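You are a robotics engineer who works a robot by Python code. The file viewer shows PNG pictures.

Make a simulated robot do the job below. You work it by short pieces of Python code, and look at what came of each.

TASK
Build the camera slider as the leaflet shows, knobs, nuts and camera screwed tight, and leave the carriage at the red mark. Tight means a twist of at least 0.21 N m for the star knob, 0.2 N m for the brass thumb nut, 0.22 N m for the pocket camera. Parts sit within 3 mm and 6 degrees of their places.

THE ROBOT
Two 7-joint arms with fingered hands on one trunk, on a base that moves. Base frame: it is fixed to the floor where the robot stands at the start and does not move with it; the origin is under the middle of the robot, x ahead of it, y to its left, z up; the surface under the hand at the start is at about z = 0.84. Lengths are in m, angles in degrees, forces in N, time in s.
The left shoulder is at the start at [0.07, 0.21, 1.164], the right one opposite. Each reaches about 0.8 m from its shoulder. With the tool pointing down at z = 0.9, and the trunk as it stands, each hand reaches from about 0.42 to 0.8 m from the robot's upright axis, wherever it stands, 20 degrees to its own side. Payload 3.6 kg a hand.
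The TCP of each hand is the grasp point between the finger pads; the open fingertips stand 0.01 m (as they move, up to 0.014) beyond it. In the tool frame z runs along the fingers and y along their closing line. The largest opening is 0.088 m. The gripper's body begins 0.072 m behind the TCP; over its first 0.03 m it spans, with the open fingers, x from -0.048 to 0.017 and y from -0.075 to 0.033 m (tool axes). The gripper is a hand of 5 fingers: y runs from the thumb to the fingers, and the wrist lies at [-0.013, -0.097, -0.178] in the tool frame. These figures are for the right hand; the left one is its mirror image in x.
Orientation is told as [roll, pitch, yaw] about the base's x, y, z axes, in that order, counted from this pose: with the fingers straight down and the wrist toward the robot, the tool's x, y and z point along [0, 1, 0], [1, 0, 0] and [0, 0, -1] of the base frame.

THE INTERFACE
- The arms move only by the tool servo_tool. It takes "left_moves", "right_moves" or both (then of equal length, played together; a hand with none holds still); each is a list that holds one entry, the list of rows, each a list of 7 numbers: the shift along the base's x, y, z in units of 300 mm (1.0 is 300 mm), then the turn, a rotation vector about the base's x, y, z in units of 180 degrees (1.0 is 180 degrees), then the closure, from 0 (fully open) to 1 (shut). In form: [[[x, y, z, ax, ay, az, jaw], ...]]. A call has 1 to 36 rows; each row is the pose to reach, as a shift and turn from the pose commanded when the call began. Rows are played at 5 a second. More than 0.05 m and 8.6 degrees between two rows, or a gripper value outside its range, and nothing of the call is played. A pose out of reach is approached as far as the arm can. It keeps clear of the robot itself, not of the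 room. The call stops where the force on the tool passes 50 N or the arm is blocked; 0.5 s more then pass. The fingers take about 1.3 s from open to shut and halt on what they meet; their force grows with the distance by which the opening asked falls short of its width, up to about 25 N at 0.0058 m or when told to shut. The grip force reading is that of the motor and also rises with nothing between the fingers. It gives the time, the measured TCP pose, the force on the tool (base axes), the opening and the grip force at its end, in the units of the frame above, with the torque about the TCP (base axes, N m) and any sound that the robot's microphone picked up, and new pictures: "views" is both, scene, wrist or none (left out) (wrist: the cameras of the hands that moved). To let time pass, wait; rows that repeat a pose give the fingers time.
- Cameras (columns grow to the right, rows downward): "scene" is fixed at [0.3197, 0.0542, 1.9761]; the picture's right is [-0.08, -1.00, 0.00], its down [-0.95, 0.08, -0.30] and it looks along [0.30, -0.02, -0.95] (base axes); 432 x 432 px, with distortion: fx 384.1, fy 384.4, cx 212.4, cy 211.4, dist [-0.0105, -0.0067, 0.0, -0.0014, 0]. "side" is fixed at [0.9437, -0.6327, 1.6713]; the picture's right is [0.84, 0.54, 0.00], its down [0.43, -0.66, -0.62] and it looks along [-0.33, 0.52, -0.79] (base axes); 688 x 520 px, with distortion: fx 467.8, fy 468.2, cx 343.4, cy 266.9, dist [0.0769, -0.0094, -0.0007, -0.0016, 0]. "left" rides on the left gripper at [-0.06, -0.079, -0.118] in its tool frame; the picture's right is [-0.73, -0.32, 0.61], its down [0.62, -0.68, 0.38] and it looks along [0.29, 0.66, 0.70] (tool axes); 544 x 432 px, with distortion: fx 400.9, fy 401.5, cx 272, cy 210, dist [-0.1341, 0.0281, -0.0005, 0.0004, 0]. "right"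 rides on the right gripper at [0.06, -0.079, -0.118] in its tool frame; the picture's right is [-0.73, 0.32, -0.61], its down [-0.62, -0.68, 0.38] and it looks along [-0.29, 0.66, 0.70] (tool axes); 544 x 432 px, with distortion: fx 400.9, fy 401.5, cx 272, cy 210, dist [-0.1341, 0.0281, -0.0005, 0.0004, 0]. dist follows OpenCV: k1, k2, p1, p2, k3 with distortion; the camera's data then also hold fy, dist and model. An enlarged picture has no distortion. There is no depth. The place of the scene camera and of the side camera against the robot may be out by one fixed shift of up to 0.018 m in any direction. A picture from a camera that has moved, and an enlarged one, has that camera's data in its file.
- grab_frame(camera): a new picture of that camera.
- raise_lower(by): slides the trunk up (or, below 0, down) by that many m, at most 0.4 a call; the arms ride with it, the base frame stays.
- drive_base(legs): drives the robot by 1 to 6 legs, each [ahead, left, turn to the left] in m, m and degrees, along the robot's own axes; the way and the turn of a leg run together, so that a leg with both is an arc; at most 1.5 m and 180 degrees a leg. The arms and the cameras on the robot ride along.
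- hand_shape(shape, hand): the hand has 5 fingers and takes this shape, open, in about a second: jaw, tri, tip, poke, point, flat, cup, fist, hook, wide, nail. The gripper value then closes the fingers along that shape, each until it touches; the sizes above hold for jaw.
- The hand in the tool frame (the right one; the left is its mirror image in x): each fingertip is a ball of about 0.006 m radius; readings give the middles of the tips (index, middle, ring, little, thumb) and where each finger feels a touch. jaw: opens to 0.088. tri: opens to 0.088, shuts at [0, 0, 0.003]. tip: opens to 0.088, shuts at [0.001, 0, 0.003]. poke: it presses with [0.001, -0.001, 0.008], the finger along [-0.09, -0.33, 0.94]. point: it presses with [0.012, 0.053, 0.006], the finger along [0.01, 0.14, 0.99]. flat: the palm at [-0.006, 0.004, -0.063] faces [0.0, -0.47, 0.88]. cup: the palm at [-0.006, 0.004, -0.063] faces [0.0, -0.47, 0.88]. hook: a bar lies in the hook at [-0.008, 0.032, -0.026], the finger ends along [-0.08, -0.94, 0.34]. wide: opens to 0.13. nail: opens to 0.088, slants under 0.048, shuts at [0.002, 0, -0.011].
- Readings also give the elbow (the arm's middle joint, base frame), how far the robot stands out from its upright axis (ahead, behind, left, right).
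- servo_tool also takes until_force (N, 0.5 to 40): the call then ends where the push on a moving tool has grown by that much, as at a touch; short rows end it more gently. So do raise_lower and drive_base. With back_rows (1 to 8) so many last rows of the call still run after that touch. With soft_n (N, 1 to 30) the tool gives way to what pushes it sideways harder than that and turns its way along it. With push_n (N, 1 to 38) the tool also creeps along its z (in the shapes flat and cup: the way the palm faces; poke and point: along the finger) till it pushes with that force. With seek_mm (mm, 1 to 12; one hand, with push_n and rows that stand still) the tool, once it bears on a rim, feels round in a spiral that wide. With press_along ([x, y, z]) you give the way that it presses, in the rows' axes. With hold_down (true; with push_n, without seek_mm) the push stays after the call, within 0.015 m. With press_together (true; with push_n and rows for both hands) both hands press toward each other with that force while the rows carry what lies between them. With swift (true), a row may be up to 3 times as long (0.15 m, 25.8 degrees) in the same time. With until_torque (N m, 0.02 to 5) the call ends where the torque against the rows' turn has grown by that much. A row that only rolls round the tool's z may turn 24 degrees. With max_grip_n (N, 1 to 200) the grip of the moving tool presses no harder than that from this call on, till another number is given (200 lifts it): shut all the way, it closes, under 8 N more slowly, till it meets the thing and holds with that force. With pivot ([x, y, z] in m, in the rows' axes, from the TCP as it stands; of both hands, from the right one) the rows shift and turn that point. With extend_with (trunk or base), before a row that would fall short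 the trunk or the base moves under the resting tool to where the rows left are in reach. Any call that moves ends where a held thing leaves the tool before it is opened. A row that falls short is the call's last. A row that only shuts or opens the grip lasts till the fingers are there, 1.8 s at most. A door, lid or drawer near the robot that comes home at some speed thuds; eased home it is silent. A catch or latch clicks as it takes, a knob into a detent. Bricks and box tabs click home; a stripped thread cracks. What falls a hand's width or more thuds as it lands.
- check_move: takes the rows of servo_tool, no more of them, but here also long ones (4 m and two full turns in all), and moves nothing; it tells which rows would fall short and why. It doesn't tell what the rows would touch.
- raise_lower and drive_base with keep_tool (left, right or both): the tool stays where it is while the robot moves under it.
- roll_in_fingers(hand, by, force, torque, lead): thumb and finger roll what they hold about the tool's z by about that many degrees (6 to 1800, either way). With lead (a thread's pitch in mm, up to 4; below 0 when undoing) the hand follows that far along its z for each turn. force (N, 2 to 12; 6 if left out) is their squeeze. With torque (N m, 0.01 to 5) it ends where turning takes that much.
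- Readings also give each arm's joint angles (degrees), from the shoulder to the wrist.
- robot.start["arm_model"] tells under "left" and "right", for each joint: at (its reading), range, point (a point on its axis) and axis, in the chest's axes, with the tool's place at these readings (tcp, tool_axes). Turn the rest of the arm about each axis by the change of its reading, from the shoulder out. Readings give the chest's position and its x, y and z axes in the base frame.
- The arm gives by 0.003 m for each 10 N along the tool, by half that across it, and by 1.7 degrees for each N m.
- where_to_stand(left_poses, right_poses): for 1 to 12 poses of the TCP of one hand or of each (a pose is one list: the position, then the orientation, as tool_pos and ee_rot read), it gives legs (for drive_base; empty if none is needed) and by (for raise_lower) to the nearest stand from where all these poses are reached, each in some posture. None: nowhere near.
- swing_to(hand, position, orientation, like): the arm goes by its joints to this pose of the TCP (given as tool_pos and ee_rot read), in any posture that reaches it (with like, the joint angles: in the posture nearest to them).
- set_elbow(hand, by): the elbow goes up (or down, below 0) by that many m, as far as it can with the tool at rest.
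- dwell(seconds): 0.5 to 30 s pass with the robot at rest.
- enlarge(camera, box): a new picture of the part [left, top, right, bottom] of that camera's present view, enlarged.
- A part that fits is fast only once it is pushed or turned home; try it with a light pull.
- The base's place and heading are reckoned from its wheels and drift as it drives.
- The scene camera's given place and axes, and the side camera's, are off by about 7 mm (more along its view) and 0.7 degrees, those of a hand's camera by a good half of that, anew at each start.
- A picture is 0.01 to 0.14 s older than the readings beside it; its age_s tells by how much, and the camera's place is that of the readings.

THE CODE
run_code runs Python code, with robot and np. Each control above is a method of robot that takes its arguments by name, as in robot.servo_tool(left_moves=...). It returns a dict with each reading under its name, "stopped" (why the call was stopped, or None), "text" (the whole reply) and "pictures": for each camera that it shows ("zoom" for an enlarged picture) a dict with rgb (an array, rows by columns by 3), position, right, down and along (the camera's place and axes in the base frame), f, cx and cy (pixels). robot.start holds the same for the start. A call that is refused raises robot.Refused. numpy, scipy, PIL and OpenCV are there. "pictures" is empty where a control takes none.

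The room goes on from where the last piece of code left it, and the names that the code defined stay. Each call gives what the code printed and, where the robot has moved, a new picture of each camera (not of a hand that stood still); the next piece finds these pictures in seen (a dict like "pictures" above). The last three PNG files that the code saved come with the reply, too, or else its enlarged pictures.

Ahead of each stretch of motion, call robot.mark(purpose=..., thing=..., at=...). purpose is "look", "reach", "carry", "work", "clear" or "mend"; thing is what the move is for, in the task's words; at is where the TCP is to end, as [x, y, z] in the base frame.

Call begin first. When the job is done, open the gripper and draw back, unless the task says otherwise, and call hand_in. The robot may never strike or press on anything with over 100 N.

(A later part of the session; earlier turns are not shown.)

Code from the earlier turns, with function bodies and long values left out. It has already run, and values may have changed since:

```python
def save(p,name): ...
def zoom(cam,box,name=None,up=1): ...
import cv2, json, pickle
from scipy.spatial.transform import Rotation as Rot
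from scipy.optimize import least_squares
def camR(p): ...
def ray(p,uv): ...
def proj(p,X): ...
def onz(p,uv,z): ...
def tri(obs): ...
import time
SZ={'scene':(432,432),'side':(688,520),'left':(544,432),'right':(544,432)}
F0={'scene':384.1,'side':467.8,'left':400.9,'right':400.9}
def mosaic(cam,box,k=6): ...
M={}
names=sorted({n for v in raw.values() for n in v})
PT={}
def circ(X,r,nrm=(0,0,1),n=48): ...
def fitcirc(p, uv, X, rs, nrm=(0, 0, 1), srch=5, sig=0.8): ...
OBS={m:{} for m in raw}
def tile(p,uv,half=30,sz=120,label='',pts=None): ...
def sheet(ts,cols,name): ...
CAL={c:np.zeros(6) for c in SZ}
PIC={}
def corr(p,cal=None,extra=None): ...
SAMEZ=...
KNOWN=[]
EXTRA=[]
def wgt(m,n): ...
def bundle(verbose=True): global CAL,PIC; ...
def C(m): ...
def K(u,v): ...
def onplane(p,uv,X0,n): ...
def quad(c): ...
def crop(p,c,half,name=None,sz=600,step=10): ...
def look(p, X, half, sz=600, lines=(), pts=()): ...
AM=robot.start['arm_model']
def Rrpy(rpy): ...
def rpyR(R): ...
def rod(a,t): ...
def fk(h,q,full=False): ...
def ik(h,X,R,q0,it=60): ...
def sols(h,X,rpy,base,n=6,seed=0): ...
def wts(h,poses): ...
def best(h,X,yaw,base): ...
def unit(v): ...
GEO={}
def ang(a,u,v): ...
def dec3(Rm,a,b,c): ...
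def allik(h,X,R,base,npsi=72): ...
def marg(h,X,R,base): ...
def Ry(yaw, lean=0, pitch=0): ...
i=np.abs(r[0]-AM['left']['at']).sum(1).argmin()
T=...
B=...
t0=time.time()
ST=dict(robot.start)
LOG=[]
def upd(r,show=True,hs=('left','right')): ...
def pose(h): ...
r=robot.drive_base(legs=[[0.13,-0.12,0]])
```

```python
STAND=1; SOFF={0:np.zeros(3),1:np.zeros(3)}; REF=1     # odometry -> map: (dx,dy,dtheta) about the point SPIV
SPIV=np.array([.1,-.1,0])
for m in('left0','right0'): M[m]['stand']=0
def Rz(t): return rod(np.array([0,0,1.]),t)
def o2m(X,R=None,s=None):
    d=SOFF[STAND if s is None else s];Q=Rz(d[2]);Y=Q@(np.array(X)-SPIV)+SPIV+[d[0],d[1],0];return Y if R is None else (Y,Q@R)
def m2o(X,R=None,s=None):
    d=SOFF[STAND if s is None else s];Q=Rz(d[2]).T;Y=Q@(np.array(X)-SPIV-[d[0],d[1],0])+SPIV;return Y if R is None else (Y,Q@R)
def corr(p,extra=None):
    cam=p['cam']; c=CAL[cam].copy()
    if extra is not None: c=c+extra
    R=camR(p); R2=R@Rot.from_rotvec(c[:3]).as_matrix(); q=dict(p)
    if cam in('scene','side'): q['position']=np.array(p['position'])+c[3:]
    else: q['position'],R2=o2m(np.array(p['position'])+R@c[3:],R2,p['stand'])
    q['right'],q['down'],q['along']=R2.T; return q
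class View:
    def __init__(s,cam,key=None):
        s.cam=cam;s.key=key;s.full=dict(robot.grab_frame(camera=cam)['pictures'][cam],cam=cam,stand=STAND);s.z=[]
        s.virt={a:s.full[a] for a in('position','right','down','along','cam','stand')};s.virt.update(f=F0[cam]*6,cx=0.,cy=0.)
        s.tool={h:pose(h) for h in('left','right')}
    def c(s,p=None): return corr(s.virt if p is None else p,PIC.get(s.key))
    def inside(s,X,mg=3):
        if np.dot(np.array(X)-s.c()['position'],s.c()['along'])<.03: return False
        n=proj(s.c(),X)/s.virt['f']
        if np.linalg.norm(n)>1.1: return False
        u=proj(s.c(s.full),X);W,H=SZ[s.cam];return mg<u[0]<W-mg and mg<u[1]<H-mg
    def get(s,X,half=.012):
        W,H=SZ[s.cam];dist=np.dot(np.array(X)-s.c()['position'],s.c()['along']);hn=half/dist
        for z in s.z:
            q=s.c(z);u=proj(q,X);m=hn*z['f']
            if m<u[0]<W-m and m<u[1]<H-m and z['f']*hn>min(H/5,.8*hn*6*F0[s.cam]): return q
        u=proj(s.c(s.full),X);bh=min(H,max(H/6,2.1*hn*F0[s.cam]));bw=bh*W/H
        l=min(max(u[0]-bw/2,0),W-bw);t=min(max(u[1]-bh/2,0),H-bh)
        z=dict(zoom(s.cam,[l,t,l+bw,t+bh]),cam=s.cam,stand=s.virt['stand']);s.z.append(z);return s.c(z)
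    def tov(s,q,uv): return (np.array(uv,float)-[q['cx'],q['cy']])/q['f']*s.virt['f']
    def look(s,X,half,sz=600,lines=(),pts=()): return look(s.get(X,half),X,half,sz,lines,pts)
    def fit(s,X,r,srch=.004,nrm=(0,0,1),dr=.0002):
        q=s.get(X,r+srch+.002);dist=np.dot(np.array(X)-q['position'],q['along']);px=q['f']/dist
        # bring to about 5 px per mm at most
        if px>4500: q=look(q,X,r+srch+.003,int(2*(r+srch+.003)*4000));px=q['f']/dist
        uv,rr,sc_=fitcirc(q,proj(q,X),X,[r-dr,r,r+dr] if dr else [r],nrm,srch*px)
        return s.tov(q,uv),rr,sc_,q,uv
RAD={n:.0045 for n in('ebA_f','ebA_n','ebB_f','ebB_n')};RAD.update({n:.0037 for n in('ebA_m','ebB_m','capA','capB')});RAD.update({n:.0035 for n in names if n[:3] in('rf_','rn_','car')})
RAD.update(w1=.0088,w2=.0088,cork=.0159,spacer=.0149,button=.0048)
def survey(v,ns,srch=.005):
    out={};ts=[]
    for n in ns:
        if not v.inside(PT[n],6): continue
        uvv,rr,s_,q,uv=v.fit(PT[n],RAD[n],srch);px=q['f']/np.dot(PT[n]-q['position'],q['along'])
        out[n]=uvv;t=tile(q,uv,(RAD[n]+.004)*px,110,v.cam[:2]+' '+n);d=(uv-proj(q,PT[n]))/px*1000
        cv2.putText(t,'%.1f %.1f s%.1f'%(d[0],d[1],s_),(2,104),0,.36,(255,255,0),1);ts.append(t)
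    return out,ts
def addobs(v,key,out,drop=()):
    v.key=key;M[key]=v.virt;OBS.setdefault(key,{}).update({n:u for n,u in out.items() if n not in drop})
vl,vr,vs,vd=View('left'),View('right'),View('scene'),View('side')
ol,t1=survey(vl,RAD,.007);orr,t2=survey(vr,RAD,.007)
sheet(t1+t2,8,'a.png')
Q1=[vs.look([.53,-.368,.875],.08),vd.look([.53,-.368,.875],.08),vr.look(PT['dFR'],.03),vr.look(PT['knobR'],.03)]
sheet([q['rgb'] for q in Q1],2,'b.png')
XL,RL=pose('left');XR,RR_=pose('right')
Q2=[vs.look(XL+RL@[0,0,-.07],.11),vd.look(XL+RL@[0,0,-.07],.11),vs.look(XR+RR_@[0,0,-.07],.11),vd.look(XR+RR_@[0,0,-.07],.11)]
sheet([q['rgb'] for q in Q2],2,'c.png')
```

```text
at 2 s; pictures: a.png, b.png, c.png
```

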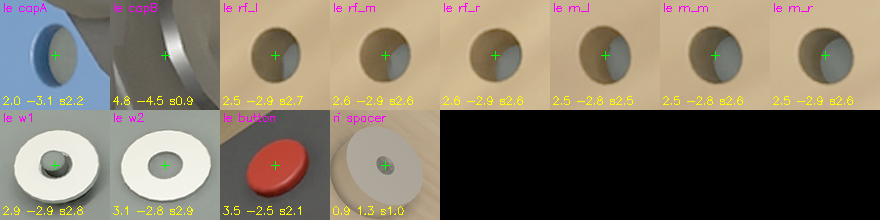

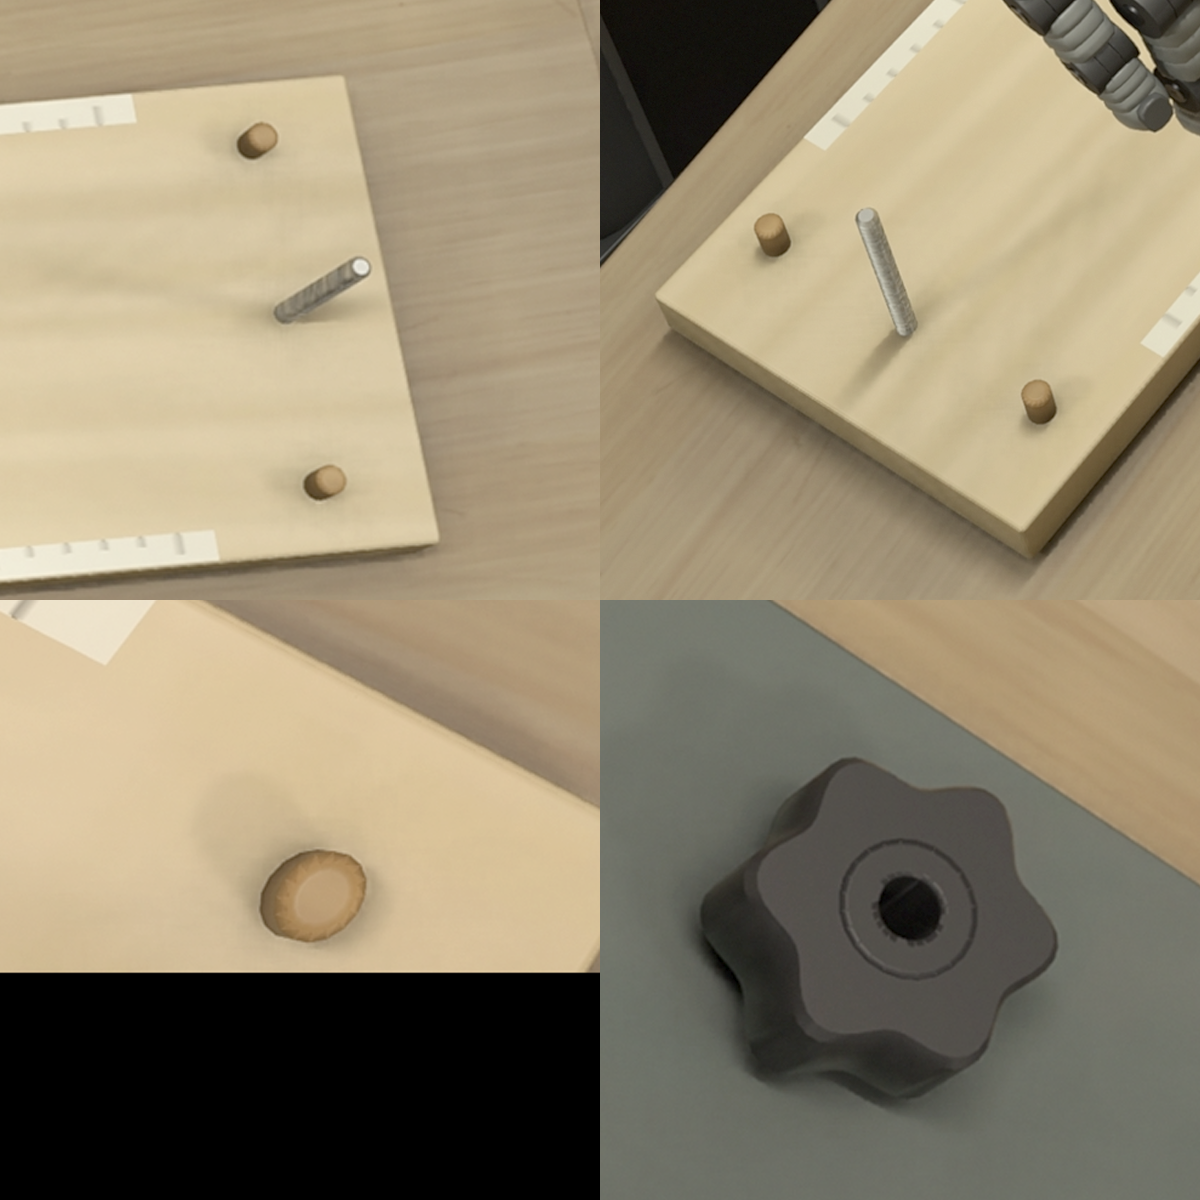

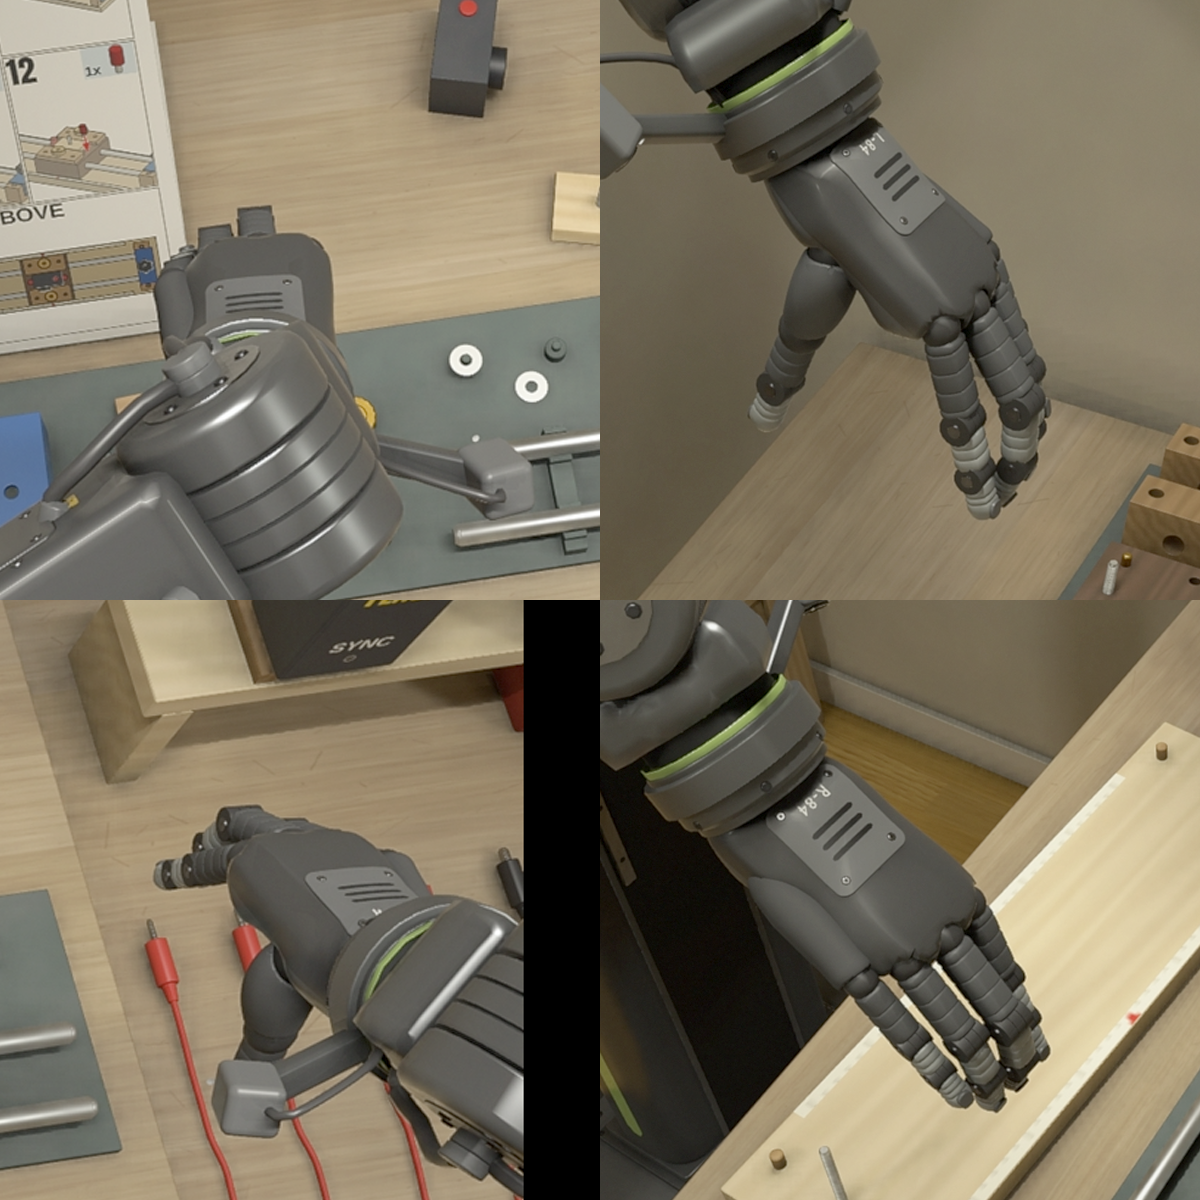

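```python
from scipy.sparse import lil_matrix
HOBS=[]   # (fixed cam, name, hand, X, R, stand, normalised uv, sigma px at 6x)
HP={}
def addh(p,uv,name,hand,XR,stand,sig=1.5):
    HOBS.append((p['cam'],name,hand,np.array(XR[0]),np.array(XR[1]),stand,(np.array(uv,float)-[p['cx'],p['cy']])/p['f'],sig))
    HP.setdefault(name,np.array([0,0,-.1]))
s0={h:(np.array(robot.start[h+'_tool_pos']),Rrpy(robot.start[h+'_ee_rot'])) for h in('left','right')}
for p,uv,n,h in[(M['scene0'],(657,783),'Ll','left'),(M['scene0'],(734,776),'Li','left'),(M['scene0'],(2008,671),'Ri','right'),(M['scene0'],(2078,665),'Rl','right'),(M['side0'],K(253,277),'Ri','right'),(M['side0'],K(194,325),'Rl','right')]: addh(p,uv,n,h,s0[h],0)
for p,uv,n,h in[(Q2[0],(219,285),'Ll','left'),(Q2[0],(288,283),'Li','left'),(Q2[1],(335,192),'Ll','left'),(Q2[1],(303,220),'Li','left'),(Q2[2],(322,277),'Ri','right'),(Q2[2],(384,269),'Rl','right'),(Q2[3],(291,236),'Ri','right'),(Q2[3],(246,281),'Rl','right')]: addh(p,uv,n,h,pose(h),1)
addobs(vl,'left1',ol,drop=['capB'])
orr={'dFR':vr.tov(Q1[2],(322,293)),'knobR':vr.tov(Q1[3],(308,309))}
addobs(vr,'right1',orr)
addobs(vs,'scene1',{n:vs.tov(Q1[0],u) for n,u in dict(sR=(362,267),dFR=(263,137),dNR=(330,480),bFR=(345,77),bNR=(439,540)).items()})
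def bundle(verbose=True):
    global CAL,PIC
    keys=[m for m in OBS if len(OBS[m])];nm=sorted({n for m in keys for n in OBS[m]});ix={n:i for i,n in enumerate(nm)}
    cams=list(SZ);hp=[m for m in keys if M[m]['cam'] in('left','right')];sts=sorted(SOFF);hn=sorted(HP)
    o1=27;o2=o1+6*len(hp);o3=o2+3*len(sts);o4=o3+3*len(hn)
    x0=np.concatenate([CAL[c] for c in cams]+[np.zeros(3)]+[PIC.get(m,np.zeros(6)) for m in hp]+[SOFF[s] for s in sts]+[HP[n] for n in hn]+[PT[n] for n in nm])
    Rn=np.array([camR(M[m]) for m in keys]);Pn=np.array([M[m]['position'] for m in keys]);ci=np.array([cams.index(M[m]['cam']) for m in keys]);ish=np.array([m in hp for m in keys]);sI=np.array([sts.index(M[m].get('stand',0)) for m in keys])
    ob=[(j,ix[n],(np.array(u)-[M[m]['cx'],M[m]['cy']])/M[m]['f'],wgt(m,n)/M[m]['f']) for j,m in enumerate(keys) for n,u in OBS[m].items()]
    oj,oi,ou,ow=[np.array(a) for a in zip(*ob)]
    hj=np.array([keys.index(h[0]+'0') for h in HOBS]);hi=np.array([hn.index(h[1]) for h in HOBS]);hX=np.array([h[3] for h in HOBS]);hR=np.array([h[4] for h in HOBS]);hs=np.array([sts.index(h[5]) for h in HOBS]);hu=np.array([h[6] for h in HOBS]);hw=np.array([h[7]/(6*F0[h[0]]) for h in HOBS])
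    gs=[[ix[n] for n in g if n in ix] for g in SAMEZ];gs=[g for g in gs if len(g)>1]
    def f(x,rep=False):
        cal=x[:24].reshape(4,6);sh=x[24:27];e=x[o1:o2].reshape(-1,6);so=x[o2:o3].reshape(-1,3);H=x[o3:o4].reshape(-1,3);X=x[o4:].reshape(-1,3)
        c=cal[ci].copy();c[ish]+=e;R=Rn@Rot.from_rotvec(c[:,:3]).as_matrix();Pp=Pn+np.where(ish[:,None],np.einsum('nij,nj->ni',Rn,c[:,3:]),c[:,3:])
        Qs=Rot.from_rotvec(np.outer(so[:,2],[0,0,1])).as_matrix();ts=np.c_[so[:,:2],np.zeros(len(so))]+SPIV
        R[ish]=Qs[sI[ish]]@R[ish];Pp[ish]=np.einsum('nij,nj->ni',Qs[sI[ish]],Pp[ish]-SPIV)+ts[sI[ish]]
        Cc=np.einsum('nij,ni->nj',R[oj],X[oi]-Pp[oj]);d=(Cc[:,:2]/Cc[:,2:]-ou)/np.maximum(ow,.00012/Cc[:,2])[:,None]
        Y=np.einsum('nij,nj->ni',Qs[hs],hX+np.einsum('nij,nj->ni',hR,H[hi])-SPIV)+ts[hs];Ch=np.einsum('nij,ni->nj',R[hj],Y-Pp[hj]);dh=(Ch[:,:2]/Ch[:,2:]-hu)/hw[:,None]
        if rep:
            for j,m in enumerate(keys):
                bad={nm[oi[t]]:d[t].round(1).tolist() for t in np.where(oj==j)[0] if np.abs(d[t]).max()>2.8}
                if bad or j>=len(keys)-4: print(m,'rms',np.sqrt((d[oj==j]**2).mean()).round(2),bad,'' if m not in hp else (np.degrees(e[hp.index(m),:3]).round(2),(e[hp.index(m),3:]*1e3).round(2)))
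            print('hand marks rms',np.sqrt((dh**2).mean()).round(2),np.abs(dh).max().round(1))
        r=[d.ravel(),dh.ravel(),(e/np.r_[[np.radians(.08)]*3,[.0004]*3]).ravel(),sh/.008]
        for i,cn in enumerate(cams): r+=[cal[i,:3]/np.radians(.5),(cal[i,3:]-sh)/.006] if cn in('scene','side') else [cal[i,:3]/np.radians(.3),cal[i,3:]/.003]
        for i,s in enumerate(sts): r.append(so[i]/(np.array([1e-5,1e-5,1e-5]) if s==REF else np.array([.004,.004,.008])*(1 if s==0 else 3)))
        for g in gs: z=X[g,2];r.append((z-z.mean())/.0002)
        for n,Yk,s in KNOWN: r.append((X[ix[n]]-Yk)/s)
        if EXTRA:
            Pd={n:X[ix[n]] for n in nm};Pd.update({n:H[i] for i,n in enumerate(hn)})
            for ee in EXTRA: r.append(np.atleast_1d(ee(Pd)))
        r.append((x[o3:]-x0[o3:])/.3)
        return np.concatenate(r)
    s=least_squares(f,x0,x_scale=1e-3,loss='soft_l1',f_scale=2.,max_nfev=40);x=s.x
    CAL={c:x[6*i:6*i+6].copy() for i,c in enumerate(cams)};PIC={m:x[o1+6*i:o1+6*i+6].copy() for i,m in enumerate(hp)}
    for i,t in enumerate(sts): SOFF[t]=x[o2+3*i:o2+3*i+3].copy()
    for i,n in enumerate(hn): HP[n]=x[o3+3*i:o3+3*i+3].copy()
    for n in nm: PT[n]=x[o4+3*ix[n]:o4+3*ix[n]+3].copy()
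    if verbose:
        f(x,True);sd=np.sqrt(np.diag(np.linalg.pinv(s.jac.T@s.jac)))
        for i,c in enumerate(cams): print(c,np.degrees(CAL[c][:3]).round(2),(CAL[c][3:]*1000).round(1),'+-',(sd[6*i+3:6*i+6]*1000).round(1))
        print('stands',{t:(SOFF[t]*[1e3,1e3,57.3]).round(2).tolist() for t in sts},'sd of points',(np.median(sd[o4:].reshape(-1,3),0)*1000).round(2))
EXTRA=[lambda P:(P['Ll']*[-1,1,1]-P['Rl'])/.0003,lambda P:(P['Li']*[-1,1,1]-P['Ri'])/.0003]
bundle();print(HP)
for n in('ebA_m','ebA_f','ebA_n','sL','sR','dFL','dNL','dFR','dNR','bNL','w2'):print(n,PT[n])
```

```text
right0 rms 0.41 {} (array([-0.01, -0.06,  0.02]), array([-0.2 ,  0.05,  0.08]))
left1 rms 0.26 {} (array([ 0.01, -0.08, -0.04]), array([-0.19,  0.13,  0.29]))
right1 rms 0.45 {} (array([ 0.02,  0.05, -0.01]), array([ 0.2 , -0.03, -0.04]))
scene1 rms 0.48 {} 
hand marks rms 0.87 2.0
scene [-0.34  0.21  0.62] [11.4 -3.5 -8.3] +- [3.1 2.  5.1]
side [0.37 0.29 0.08] [12.1 -8.4  1. ] +- [3.8 3.2 3.6]
left [-0.02 -0.11  0.01] [ 1.2 -0.6 -4.8] +- [1.8 1.9 2.5]
right [ 0.04 -0.04  0.04] [0.5 0.8 2.6] +- [1.8 2.  2.5]
stands {0: [1.98, -2.03, -0.01], 1: [-0.0, 0.0, 0.0]} sd of points [2.68 1.68 3.82]
{'Ll': array([ 0.0231, -0.0013, -0.0974]), 'Li': array([-0.0012, -0.0017, -0.0977]), 'Ri': array([ 0.0011, -0.0016, -0.0977]), 'Rl': array([-0.023 , -0.0014, -0.0973])}
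ebA_m [0.6692 0.5233 0.8856]
ebA_f [0.7162 0.5265 0.8856]
ebA_n [0.6224 0.5203 0.8856]
sL [0.5313 0.0067 0.9184]
sR [ 0.5301 -0.3731  0.9184]
dFL [0.578  0.0065 0.8708]
dNL [0.4841 0.007  0.8709]
dFR [ 0.5774 -0.3727  0.8709]
dNR [ 0.4832 -0.3725  0.8709]
bNL [0.4672 0.0363 0.8602]
w2 [ 0.7358 -0.0824  0.8472]
at 2 s; pictures: none, as the robot has not moved
```

```python
from scipy.ndimage import uniform_filter1d
JAW={'left':0.,'right':0.}
def par(R,yaw_near=0):
    # R = Rz(yaw) R0 Rx(pitch) Ry(lean)
    def f(p): return Rot.from_matrix(Ry(*p).T@R).as_rotvec()
    y0=np.degrees(np.arctan2(R[1,1],R[0,1]));y0+=360*round((yaw_near-y0)/360)
    return least_squares(f,[y0,0,0]).x
YAW={'left':0.,'right':0.}
def cur(h):
    X,R=o2m(*pose(h));p=par(R,YAW[h]);YAW[h]=p[0];return np.r_[X,p,JAW[h]]
def wp(X,yaw=None,jaw=None,lean=None,pitch=None,v=.2,w=38): return dict(X=X,yaw=yaw,jaw=jaw,lean=lean,pitch=pitch,v=v,w=w)
def traj(h,wps,Tw=.5,start=None):
    a=cur(h) if start is None else np.array(start);pts=[a];ts=[0]
    for w in wps:
        b=pts[-1].copy()
        if w['X'] is not None:b[:3]=w['X']
        for i,n in((3,'yaw'),(4,'lean'),(5,'pitch'),(6,'jaw')):
            if w[n] is not None:b[i]=w[n]
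        d=b-pts[-1];ts.append(ts[-1]+max(np.linalg.norm(d[:3])/w['v'],np.linalg.norm(d[3:6])/w['w'],abs(d[6])*1.1,.02));pts.append(b)
    pts=np.array(pts);n=int(np.ceil((ts[-1]+Tw)/.2-1e-6));sc_=(n*.2-Tw)/ts[-1];ts=np.array(ts)*sc_+Tw/2
    out=[]
    for t in np.arange(1,n+1)*.2:
        tt=t+np.linspace(-Tw/2,Tw/2,41);out.append([np.interp(tt,ts,pts[:,i]).mean() for i in range(7)])
    return a,np.array(out)
def torows(a,P):
    X0,Ra=m2o(a[:3],Ry(*a[3:6]));rows=[]
    for p in P:
        X,R=m2o(p[:3],Ry(*p[3:6]));rows.append([float(v) for v in np.r_[(X-X0)/.3,Rot.from_matrix(R@Ra.T).as_rotvec()/np.pi,np.clip(p[6],0,1)]])
    return rows
def plan(left=None,right=None,Tw=.5):
    T={h:traj(h,w,Tw) for h,w in(('left',left),('right',right)) if w};n=max(len(t[1]) for t in T.values())
    return {h:(a,np.vstack([P]+[P[-1:]]*(n-len(P)))) for h,(a,P) in T.items()}
def check(left=None,right=None,Tw=.5):
    T=plan(left,right,Tw);n=len(next(iter(T.values()))[1]);idx=np.unique(np.linspace(0,n-1,min(n,36)).round().astype(int))
    r=robot.check_move(**{h+'_moves':[torows(a,P[idx])] for h,(a,P) in T.items()});print(n,'rows:',r['text']);return r
def go(left=None,right=None,Tw=.5,hold=0,show=True,**kw):
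    T=plan(left,right,Tw);T={h:(a,np.vstack([P]+[P[-1:]]*hold)) for h,(a,P) in T.items()};n=len(next(iter(T.values()))[1]);i=0
    nch=int(np.ceil(n/36));step=int(np.ceil(n/nch))
    while i<n:
        r=robot.servo_tool(**{h+'_moves':[torows(a if i==0 else P[i-1],P[i:i+step])] for h,(a,P) in T.items()},views='none',**kw)
        i+=step
        for h,(a,P) in T.items(): JAW[h]=float(P[min(i,n)-1,6]);YAW[h]=float(P[min(i,n)-1,3])
        upd(r,show and (i>=n or bool(r['stopped'])),tuple(T))
        if r['stopped']:break
    return r
def shape(h,s):
    r=robot.hand_shape(shape=s,hand=h);JAW[h]=0.;upd(r,False);print(h,s,r[h+'_grip_width'],r[h+'_fingertips']);return r
def jw(w,full=.088): return float(np.clip(1-w/full,0,1))
def mark(p,t,X): robot.mark(purpose=p,thing=t,at=[float(round(v,4)) for v in m2o(X)])
def yawof(a,b): d=PT[a]-PT[b];return float(np.degrees(np.arctan2(d[1],d[0])))
shape('left','tri')
yA=yawof('ebA_f','ebA_n')+90;gA=PT['ebA_m']+[0,0,-.014];print(yA,gA)
pl=[wp([.64,.40,1.04],70,jw(.05)),wp(gA+[0,0,.055],yA,jw(.046))]
check(pl)
check(pl+[wp(gA),wp(gA+[0,0,.09]),wp([.60,.27,1.0],0),wp([.531,.007,.965],-90),wp([.531,.007,.887])])
```

```text
left tri 0.0862 [[-0.0072, 0.0485, 0.0014], [0.0074, 0.0503, 0.0033], [0.0216, -0.0058, -0.0442], [0.0316, -0.0076, -0.0466], [0.0004, -0.0499, 0.0012]]
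93.77769753721309 [0.6692 0.5233 0.8716]
17 rows: every row is in reach
left fingertips at the last pose, as now bent (base frame): [[0.671, 0.573, 0.925], [0.657, 0.573, 0.924], [0.647, 0.516, 0.971], [0.637, 0.514, 0.974], [0.671, 0.474, 0.927]]
46 rows: every row is in reach
left fingertips at the last pose, as now bent (base frame): [[0.522, -0.042, 0.886], [0.536, -0.043, 0.885], [0.55, 0.013, 0.932], [0.56, 0.015, 0.935], [0.529, 0.057, 0.887]]
at 3 s; pictures: scene, side
```

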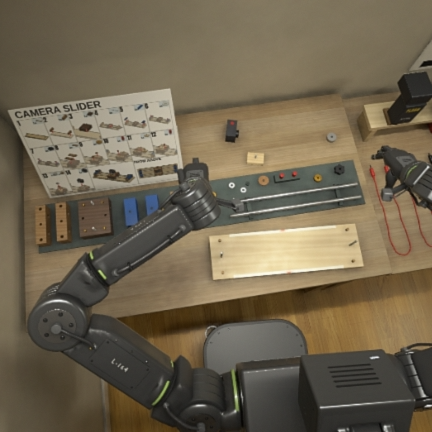

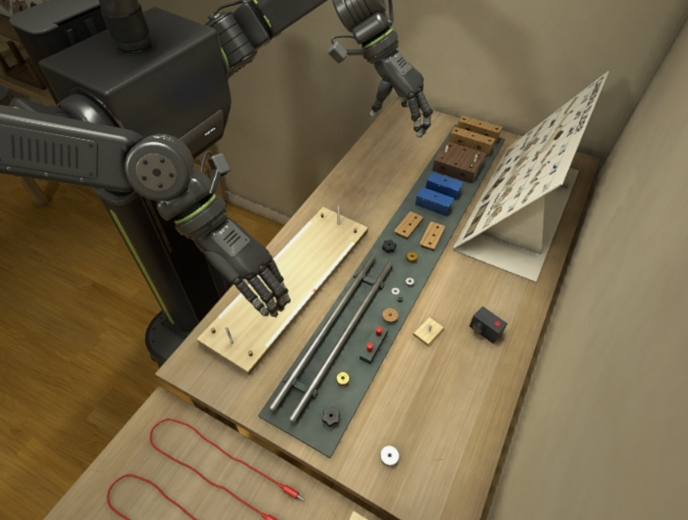

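```python
mark('reach','end block',gA)
go(pl);print(ST['left_fingertips'],ST['left_elbow'],ST['chest position'])
vl,vs,vd=View('left'),View('scene'),View('side')
ol,t1=survey(vl,[n for n in RAD if n[:2] in('eb','ca')],.004);sheet(t1,8,'a.png')
def tips(h):
    X,R=o2m(*pose(h));return X+np.array(ST[h+'_fingertips'])@R.T
def hmarks(v,h,half=.02):
    X,R=o2m(*v.tool[h]);ns=[n for n in HP if n[0]==h[0].upper()];Y=[X+R@HP[n] for n in ns];return v.look(np.mean(Y,0),half,400,pts=Y)
X=cur('left')[:3]
Q=[vs.look(X+[0,0,-.01],.075,pts=tips('left')),vd.look(X+[0,0,-.01],.075,pts=tips('left'))];sheet([q['rgb'] for q in Q],2,'b.png')
H=[hmarks(vs,'left'),hmarks(vd,'left')];sheet([q['rgb'] for q in H],2,'c.png')
```

```text
t 8.2 stopped: None
  left [0.6668, 0.5234, 0.9263] [0.0, 0.1, 94.1] F [0.6, -0.5, -0.4] T [0.01, 0.01, 0.0] w 0.0474 g 0.0 q [100.2, 56.1, -128.1, 46.6, 76.5, -70.0, 91.8]
   | left joints allow a turn about the tool's z of: [100.0, -10.0]
[[-0.0073, 0.03, 0.0046], [0.0068, 0.0294, 0.0035], [0.0204, -0.0059, -0.0463], [0.0316, -0.0069, -0.0521], [-0.0001, -0.0298, 0.0026]] [0.3948, 0.3285, 1.1788] [0.1338, -0.1225, 1.1629]
at 8 s; pictures: scene, left, side, a.png, b.png, c.png
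```

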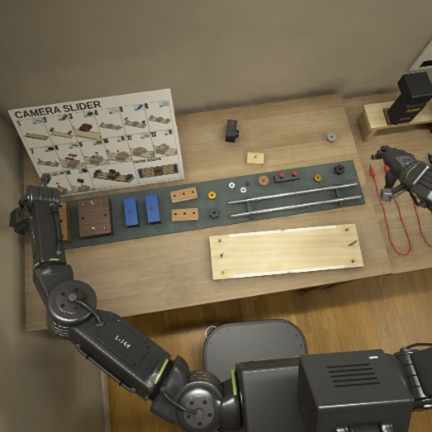

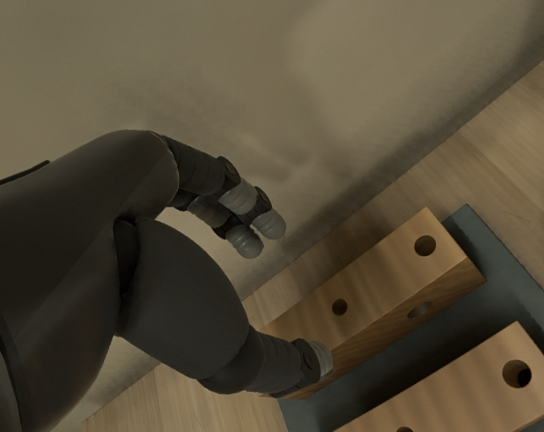

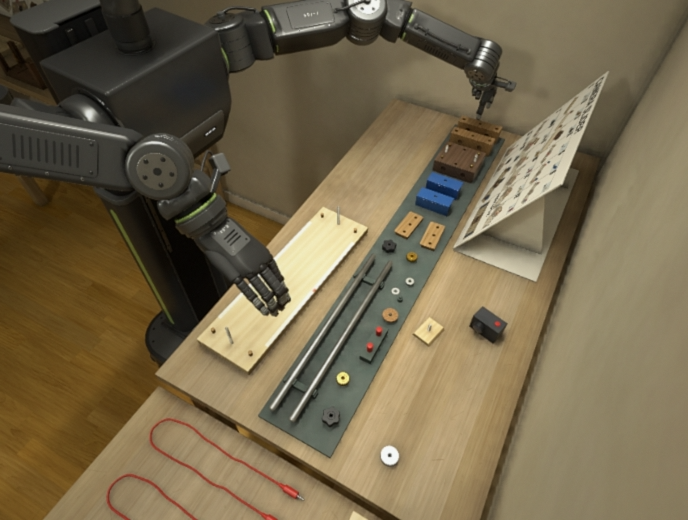

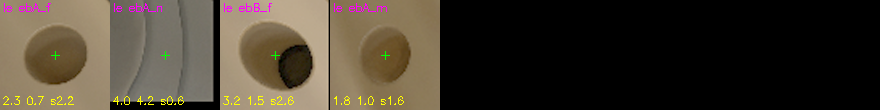

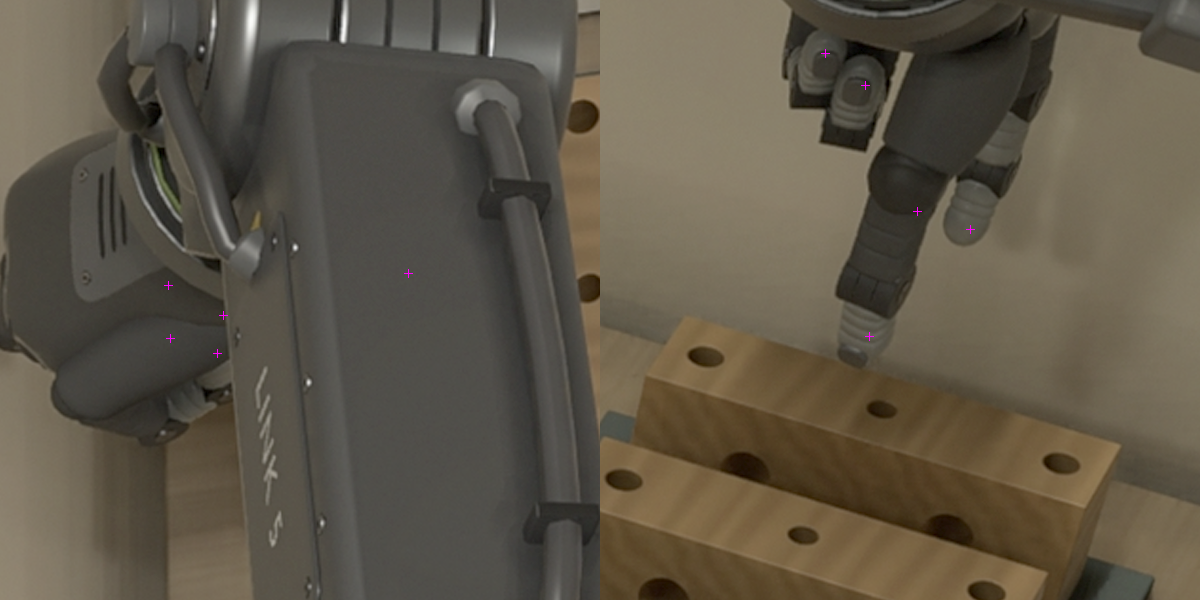

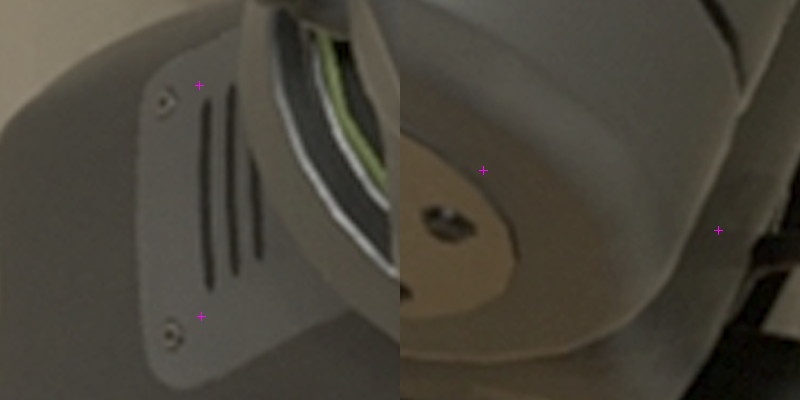

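```python
addobs(vl,'left2',ol,drop=['ebA_n'])
addh(H[0],(166,102),'Li','left',pose('left'),1,2.5);addh(H[0],(172,335),'Ll','left',pose('left'),1,2.5)
bundle();print(HP)
for n in('ebA_m','ebA_f','sL','sR'):print(n,PT[n])
tp=tips('left')
def ball(p,X,r): return circ(X,r,np.array(X)-p['position'])
Q=[vl.look(tp[i],.016,400,lines=[ball(vl.c(),tp[i],.006)],pts=[tp[i]]) for i in(0,1,4)];Q+=[vd.look(tp[i],.016,400,lines=[ball(vd.c(),tp[i],.006)],pts=[tp[i]]) for i in(0,4)];sheet([q['rgb'] for q in Q],3,'a.png')
print([ (l['t'],l['robot x, y, heading'],l['chest position']) for l in LOG])
```

```text
left1 rms 0.25 {} (array([ 0.01, -0.08, -0.04]), array([-0.23,  0.06,  0.28]))
right1 rms 0.46 {} (array([ 0.02,  0.06, -0.01]), array([ 0.21, -0.04, -0.03]))
scene1 rms 0.47 {} 
left2 rms 0.12 {} (array([-0.01,  0.01,  0.01]), array([0.05, 0.11, 0.04]))
hand marks rms 0.82 2.1
scene [-0.35  0.2   0.62] [13.9 -4.  -9.3] +- [1.7 1.5 2.5]
side [0.37 0.3  0.08] [13.3 -7.6  0.3] +- [1.8 0.9 2.7]
left [ 0.02 -0.16  0.01] [ 1.1 -1.5 -3.7] +- [1.5 1.1 1.8]
right [ 0.06 -0.03  0.05] [ 0.7 -0.5  3.7] +- [1.7 1.3 1.8]
stands {0: [2.21, -2.24, -0.01], 1: [-0.0, 0.0, 0.0]} sd of points [0.71 0.68 2.52]
{'Ll': array([ 0.0227,  0.0005, -0.0975]), 'Li': array([-0.0015,  0.0002, -0.0979]), 'Ri': array([ 0.0015,  0.0002, -0.0979]), 'Rl': array([-0.0226,  0.0005, -0.0974])}
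ebA_m [0.671  0.5224 0.8862]
ebA_f [0.7178 0.5255 0.8862]
sL [0.5333 0.0065 0.919 ]
sR [ 0.5321 -0.3727  0.919 ]
[(2.4, [0.1305, -0.1259, 0.0], [0.1328, -0.1243, 1.1639]), (3.2, [0.1305, -0.1259, 0.0], [0.133, -0.1245, 1.1639]), (8.2, [0.1305, -0.1259, 0.0], [0.1338, -0.1225, 1.1629])]
at 8 s; pictures: a.png
```

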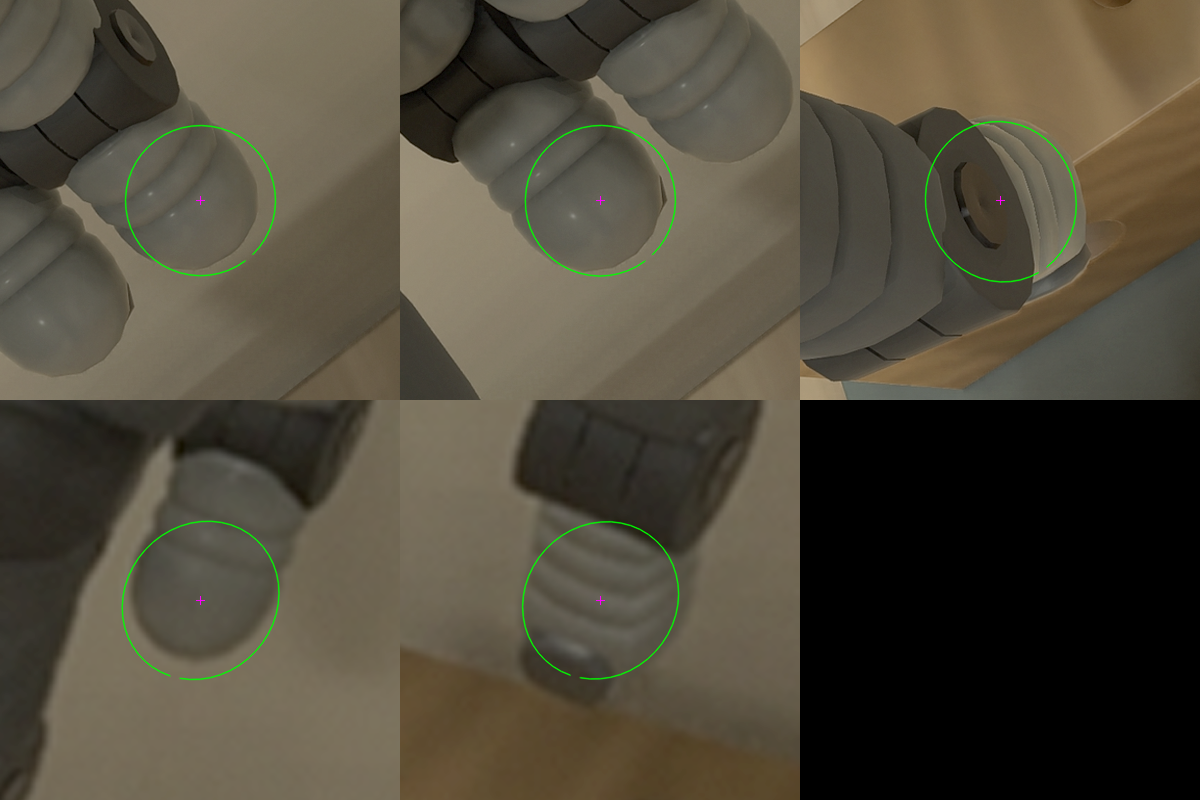

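```python
yA=yawof('ebA_f','ebA_n')+90;gA=PT['ebA_m']+[0,0,-.011]
mark('reach','end block',gA)
go([wp(gA+[0,0,.022],yA,jw(.039),v=.08),wp(gA,v=.05)],Tw=.3,until_force=6)
def grip(h,n=None,to=1.,show=True,**kw):
    if n is not None: kw['max_grip_n']=n
    r=robot.servo_tool(**{h+'_moves':[[[0,0,0,0,0,0,float(to)]]]},views='none',**kw);JAW[h]=float(to);upd(r,show,(h,))
    if show: print('   tips',r[h+'_fingertips'])
    return r
if not ST['stopped']: grip('left',16)
```

```text
t 10.9 stopped: None
  left [0.6722, 0.5238, 0.8766] [0.1, 0.3, 93.6] F [0.6, 1.0, -0.3] T [0.01, -0.02, -0.01] w 0.0395 g 0.0 q [90.1, 52.0, -125.2, 38.4, 79.0, -64.2, 91.1]
   | left joints allow a turn about the tool's z of: [60.0, -10.0]
t 12.1 stopped: None
  left [0.6724, 0.5237, 0.8763] [0.1, 0.3, 93.5] F [-0.7, 0.5, 0.0] T [0.01, -0.01, -0.04] w 0.0264 g 16.2 q [90.0, 52.0, -125.2, 38.4, 79.0, -64.2, 91.1]
   | left_mean force: [0.03, 0.08, 0.07]
   | left_touch: [[-0.0066, 0.0158, 0.0029], [0.0065, 0.0149, 0.0037], -, -, [0.0, -0.0152, 0.0017]]
   | right_mean force: [-0.12, 0.21, 0.02]
   | left joints allow a turn about the tool's z of: [60.0, -10.0]
   tips [[-0.007, 0.0182, 0.0035], [0.0072, 0.0179, 0.0031], [0.0206, -0.0059, -0.0495], [0.0307, -0.0072, -0.0543], [-0.0002, -0.019, 0.0022]]
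at 12 s; pictures: scene, left, side
```

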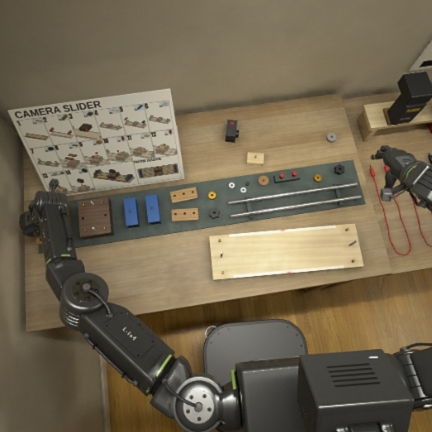

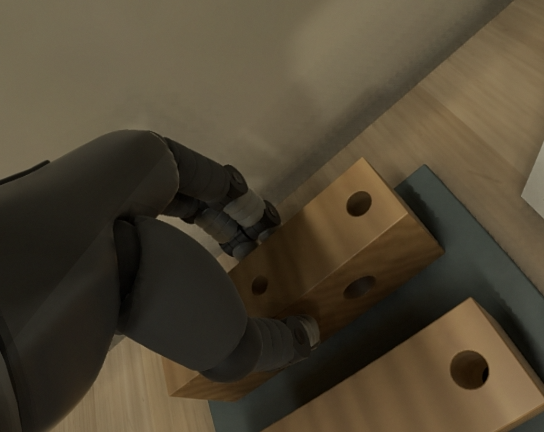

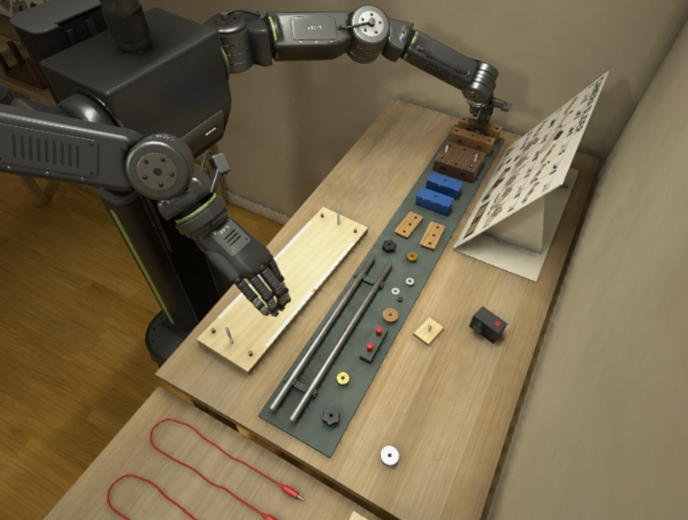

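```python
vl=View('left');ol,t1=survey(vl,['ebA_m','ebA_f','ebB_f'],.003);sheet(t1,8,'a.png');vA=vl;oA=ol
X=cur('left')[:3];sL=PT['sL'];yb=(yawof('dFL','dNL')+yawof('dFR','dNR'))/2;print(yb,yawof('sL','sR')-90)
yb=yawof('sL','sR')-90
tgt=np.r_[sL[:2],.958]
mark('carry','end block',np.r_[sL[:2],.89])
go([wp(X+[0,0,.065],v=.1),wp([.60,.27,.99],0),wp(tgt+[0,.01,.012],-90+yb),wp(tgt,v=.05)])
print(ST['left_fingertips'])
```

```text
-0.17919214252315874 -0.18120403045445244
t 19.7 stopped: None
  left [0.5331, 0.0049, 0.9585] [-0.3, 0.0, -89.9] F [-0.1, 0.9, -0.3] T [0.01, -0.01, 0.01] w 0.0229 g 16.1 q [106.7, 58.9, -115.2, 121.4, 116.1, -45.9, -41.5]
   | left_touch: [[-0.0076, 0.0142, 0.003], [0.0084, 0.0139, 0.0031], -, -, [-0.0007, -0.0159, 0.0013]]
   | left joints allow a turn about the tool's z of: [140.0, -190.0]
[[-0.0088, 0.0178, 0.0039], [0.0086, 0.0181, 0.0029], [0.021, -0.0037, -0.0549], [0.0311, -0.005, -0.0588], [-0.0002, -0.019, 0.0022]]
at 20 s; pictures: scene, left, side, a.png
```

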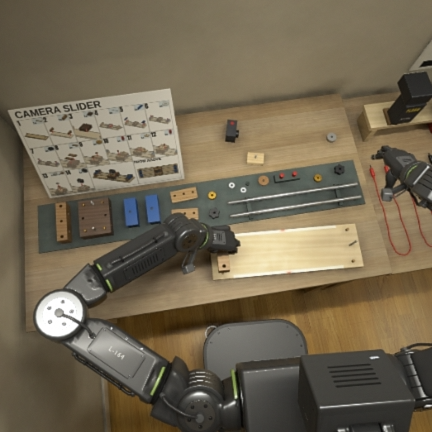

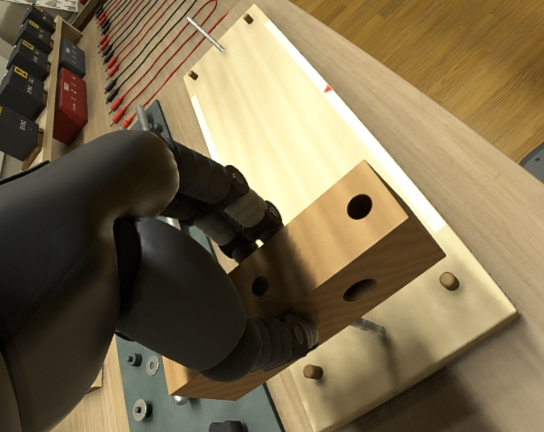

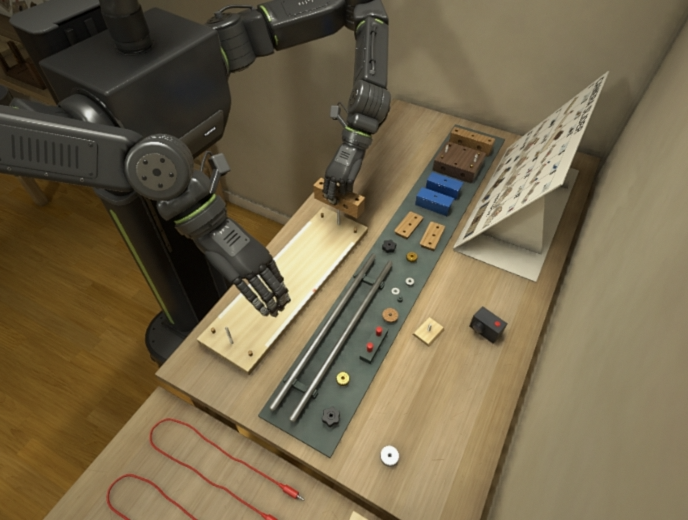

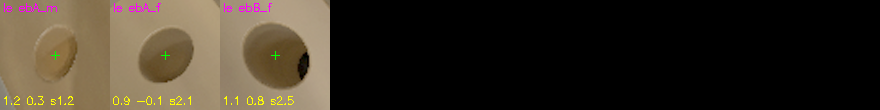

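```python
addobs(vA,'left3',{'ebB_f':oA['ebB_f']})
Z=(0,0,1)
EB={'f':([.047,0,0],Z,.0045),'m':([0,0,0],Z,.0037),'n':([-.047,0,0],Z,.0045),
    'rf':([.027,-.014,-.02],(0,-1,0),.0066),'rn':([-.027,-.014,-.02],(0,-1,0),.0066),'lf':([.027,.014,-.02],(0,1,0),.0066),'ln':([-.027,.014,-.02],(0,1,0),.0066)}
def boxl(lo,hi):
    c=np.array([[x,y,z] for x in(lo[0],hi[0]) for y in(lo[1],hi[1]) for z in(lo[2],hi[2])]);return [c[[0,2,6,4,0]],c[[1,3,7,5,1]],c[[0,1]],c[[2,3]],c[[4,5]],c[[6,7]]]
EBW=boxl([-.058,-.014,-.04],[.058,.014,0])
def tf(T,P): return np.array(P)@T[1].T+T[0]
def partobs(model,T,views,srch=.004):
    ob=[];ts=[]
    for v in views:
        for n,(c,nr,r) in model.items():
            X=tf(T,c);N=T[1]@np.array(nr,float)
            if not v.inside(X,5) or np.dot(unit(v.c()['position']-X),N)<.25: continue
            uvv,rr,s_,q,uv=v.fit(X,r,srch,N);px=q['f']/np.dot(X-q['position'],q['along'])
            t=tile(q,uv,(r+.004)*px,130,'%d %s %s'%(len(ob),v.cam[:2],n));d=(uv-proj(q,X))/px*1000
            cv2.putText(t,'%.1f %.1f s%.1f'%(d[0],d[1],s_),(2,124),0,.4,(255,255,0),1);ts.append(t);ob.append((v,np.array(c,float),uvv,n))
    return ob,ts
def partfit(ob,T,sp=.004,sr=3.,lock=None):
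    cs=[o[0].c() for o in ob]
    def mk(x): return (T[0]+x[:3],Rot.from_rotvec(x[3:]).as_matrix()@T[1])
    def res(x):
        T2=mk(x);return np.array([(proj(c,tf(T2,o[1]))-o[2])/c['f']*np.dot(tf(T2,o[1])-c['position'],c['along'])*1000 for c,o in zip(cs,ob)])
    s=least_squares(lambda x:np.r_[res(x).ravel()/.25,x[:3]/sp,x[3:]/np.radians(sr)],np.zeros(6),x_scale=1e-3)
    T2=mk(s.x);print('part at',T2[0],'rpy',Rot.from_matrix(T2[1]).as_euler('xyz',degrees=True).round(2),'res',{o[0].cam[:2]+o[3]:r.round(2).tolist() for o,r in zip(ob,res(s.x))});return T2
vl,vs,vd=View('left'),View('scene'),View('side')
c=cur('left');T=(c[:3]+[.001,.001,.01],Rz(np.radians(c[3]+90)))
ob,ts=partobs(EB,T,[vl,vs,vd]);sheet(ts,8,'a.png')
ns=['dNL','dFL','sR','dNR','dFR','mkN'];Q=[vl.look(PT[n],.01,300,pts=[PT[n]]) for n in ns];sheet([q['rgb'] for q in Q],3,'b.png')
H=[hmarks(vs,'left'),hmarks(vd,'left')];sheet([q['rgb'] for q in H],2,'c.png')
```

```text
at 20 s; pictures: a.png, b.png, c.png
```

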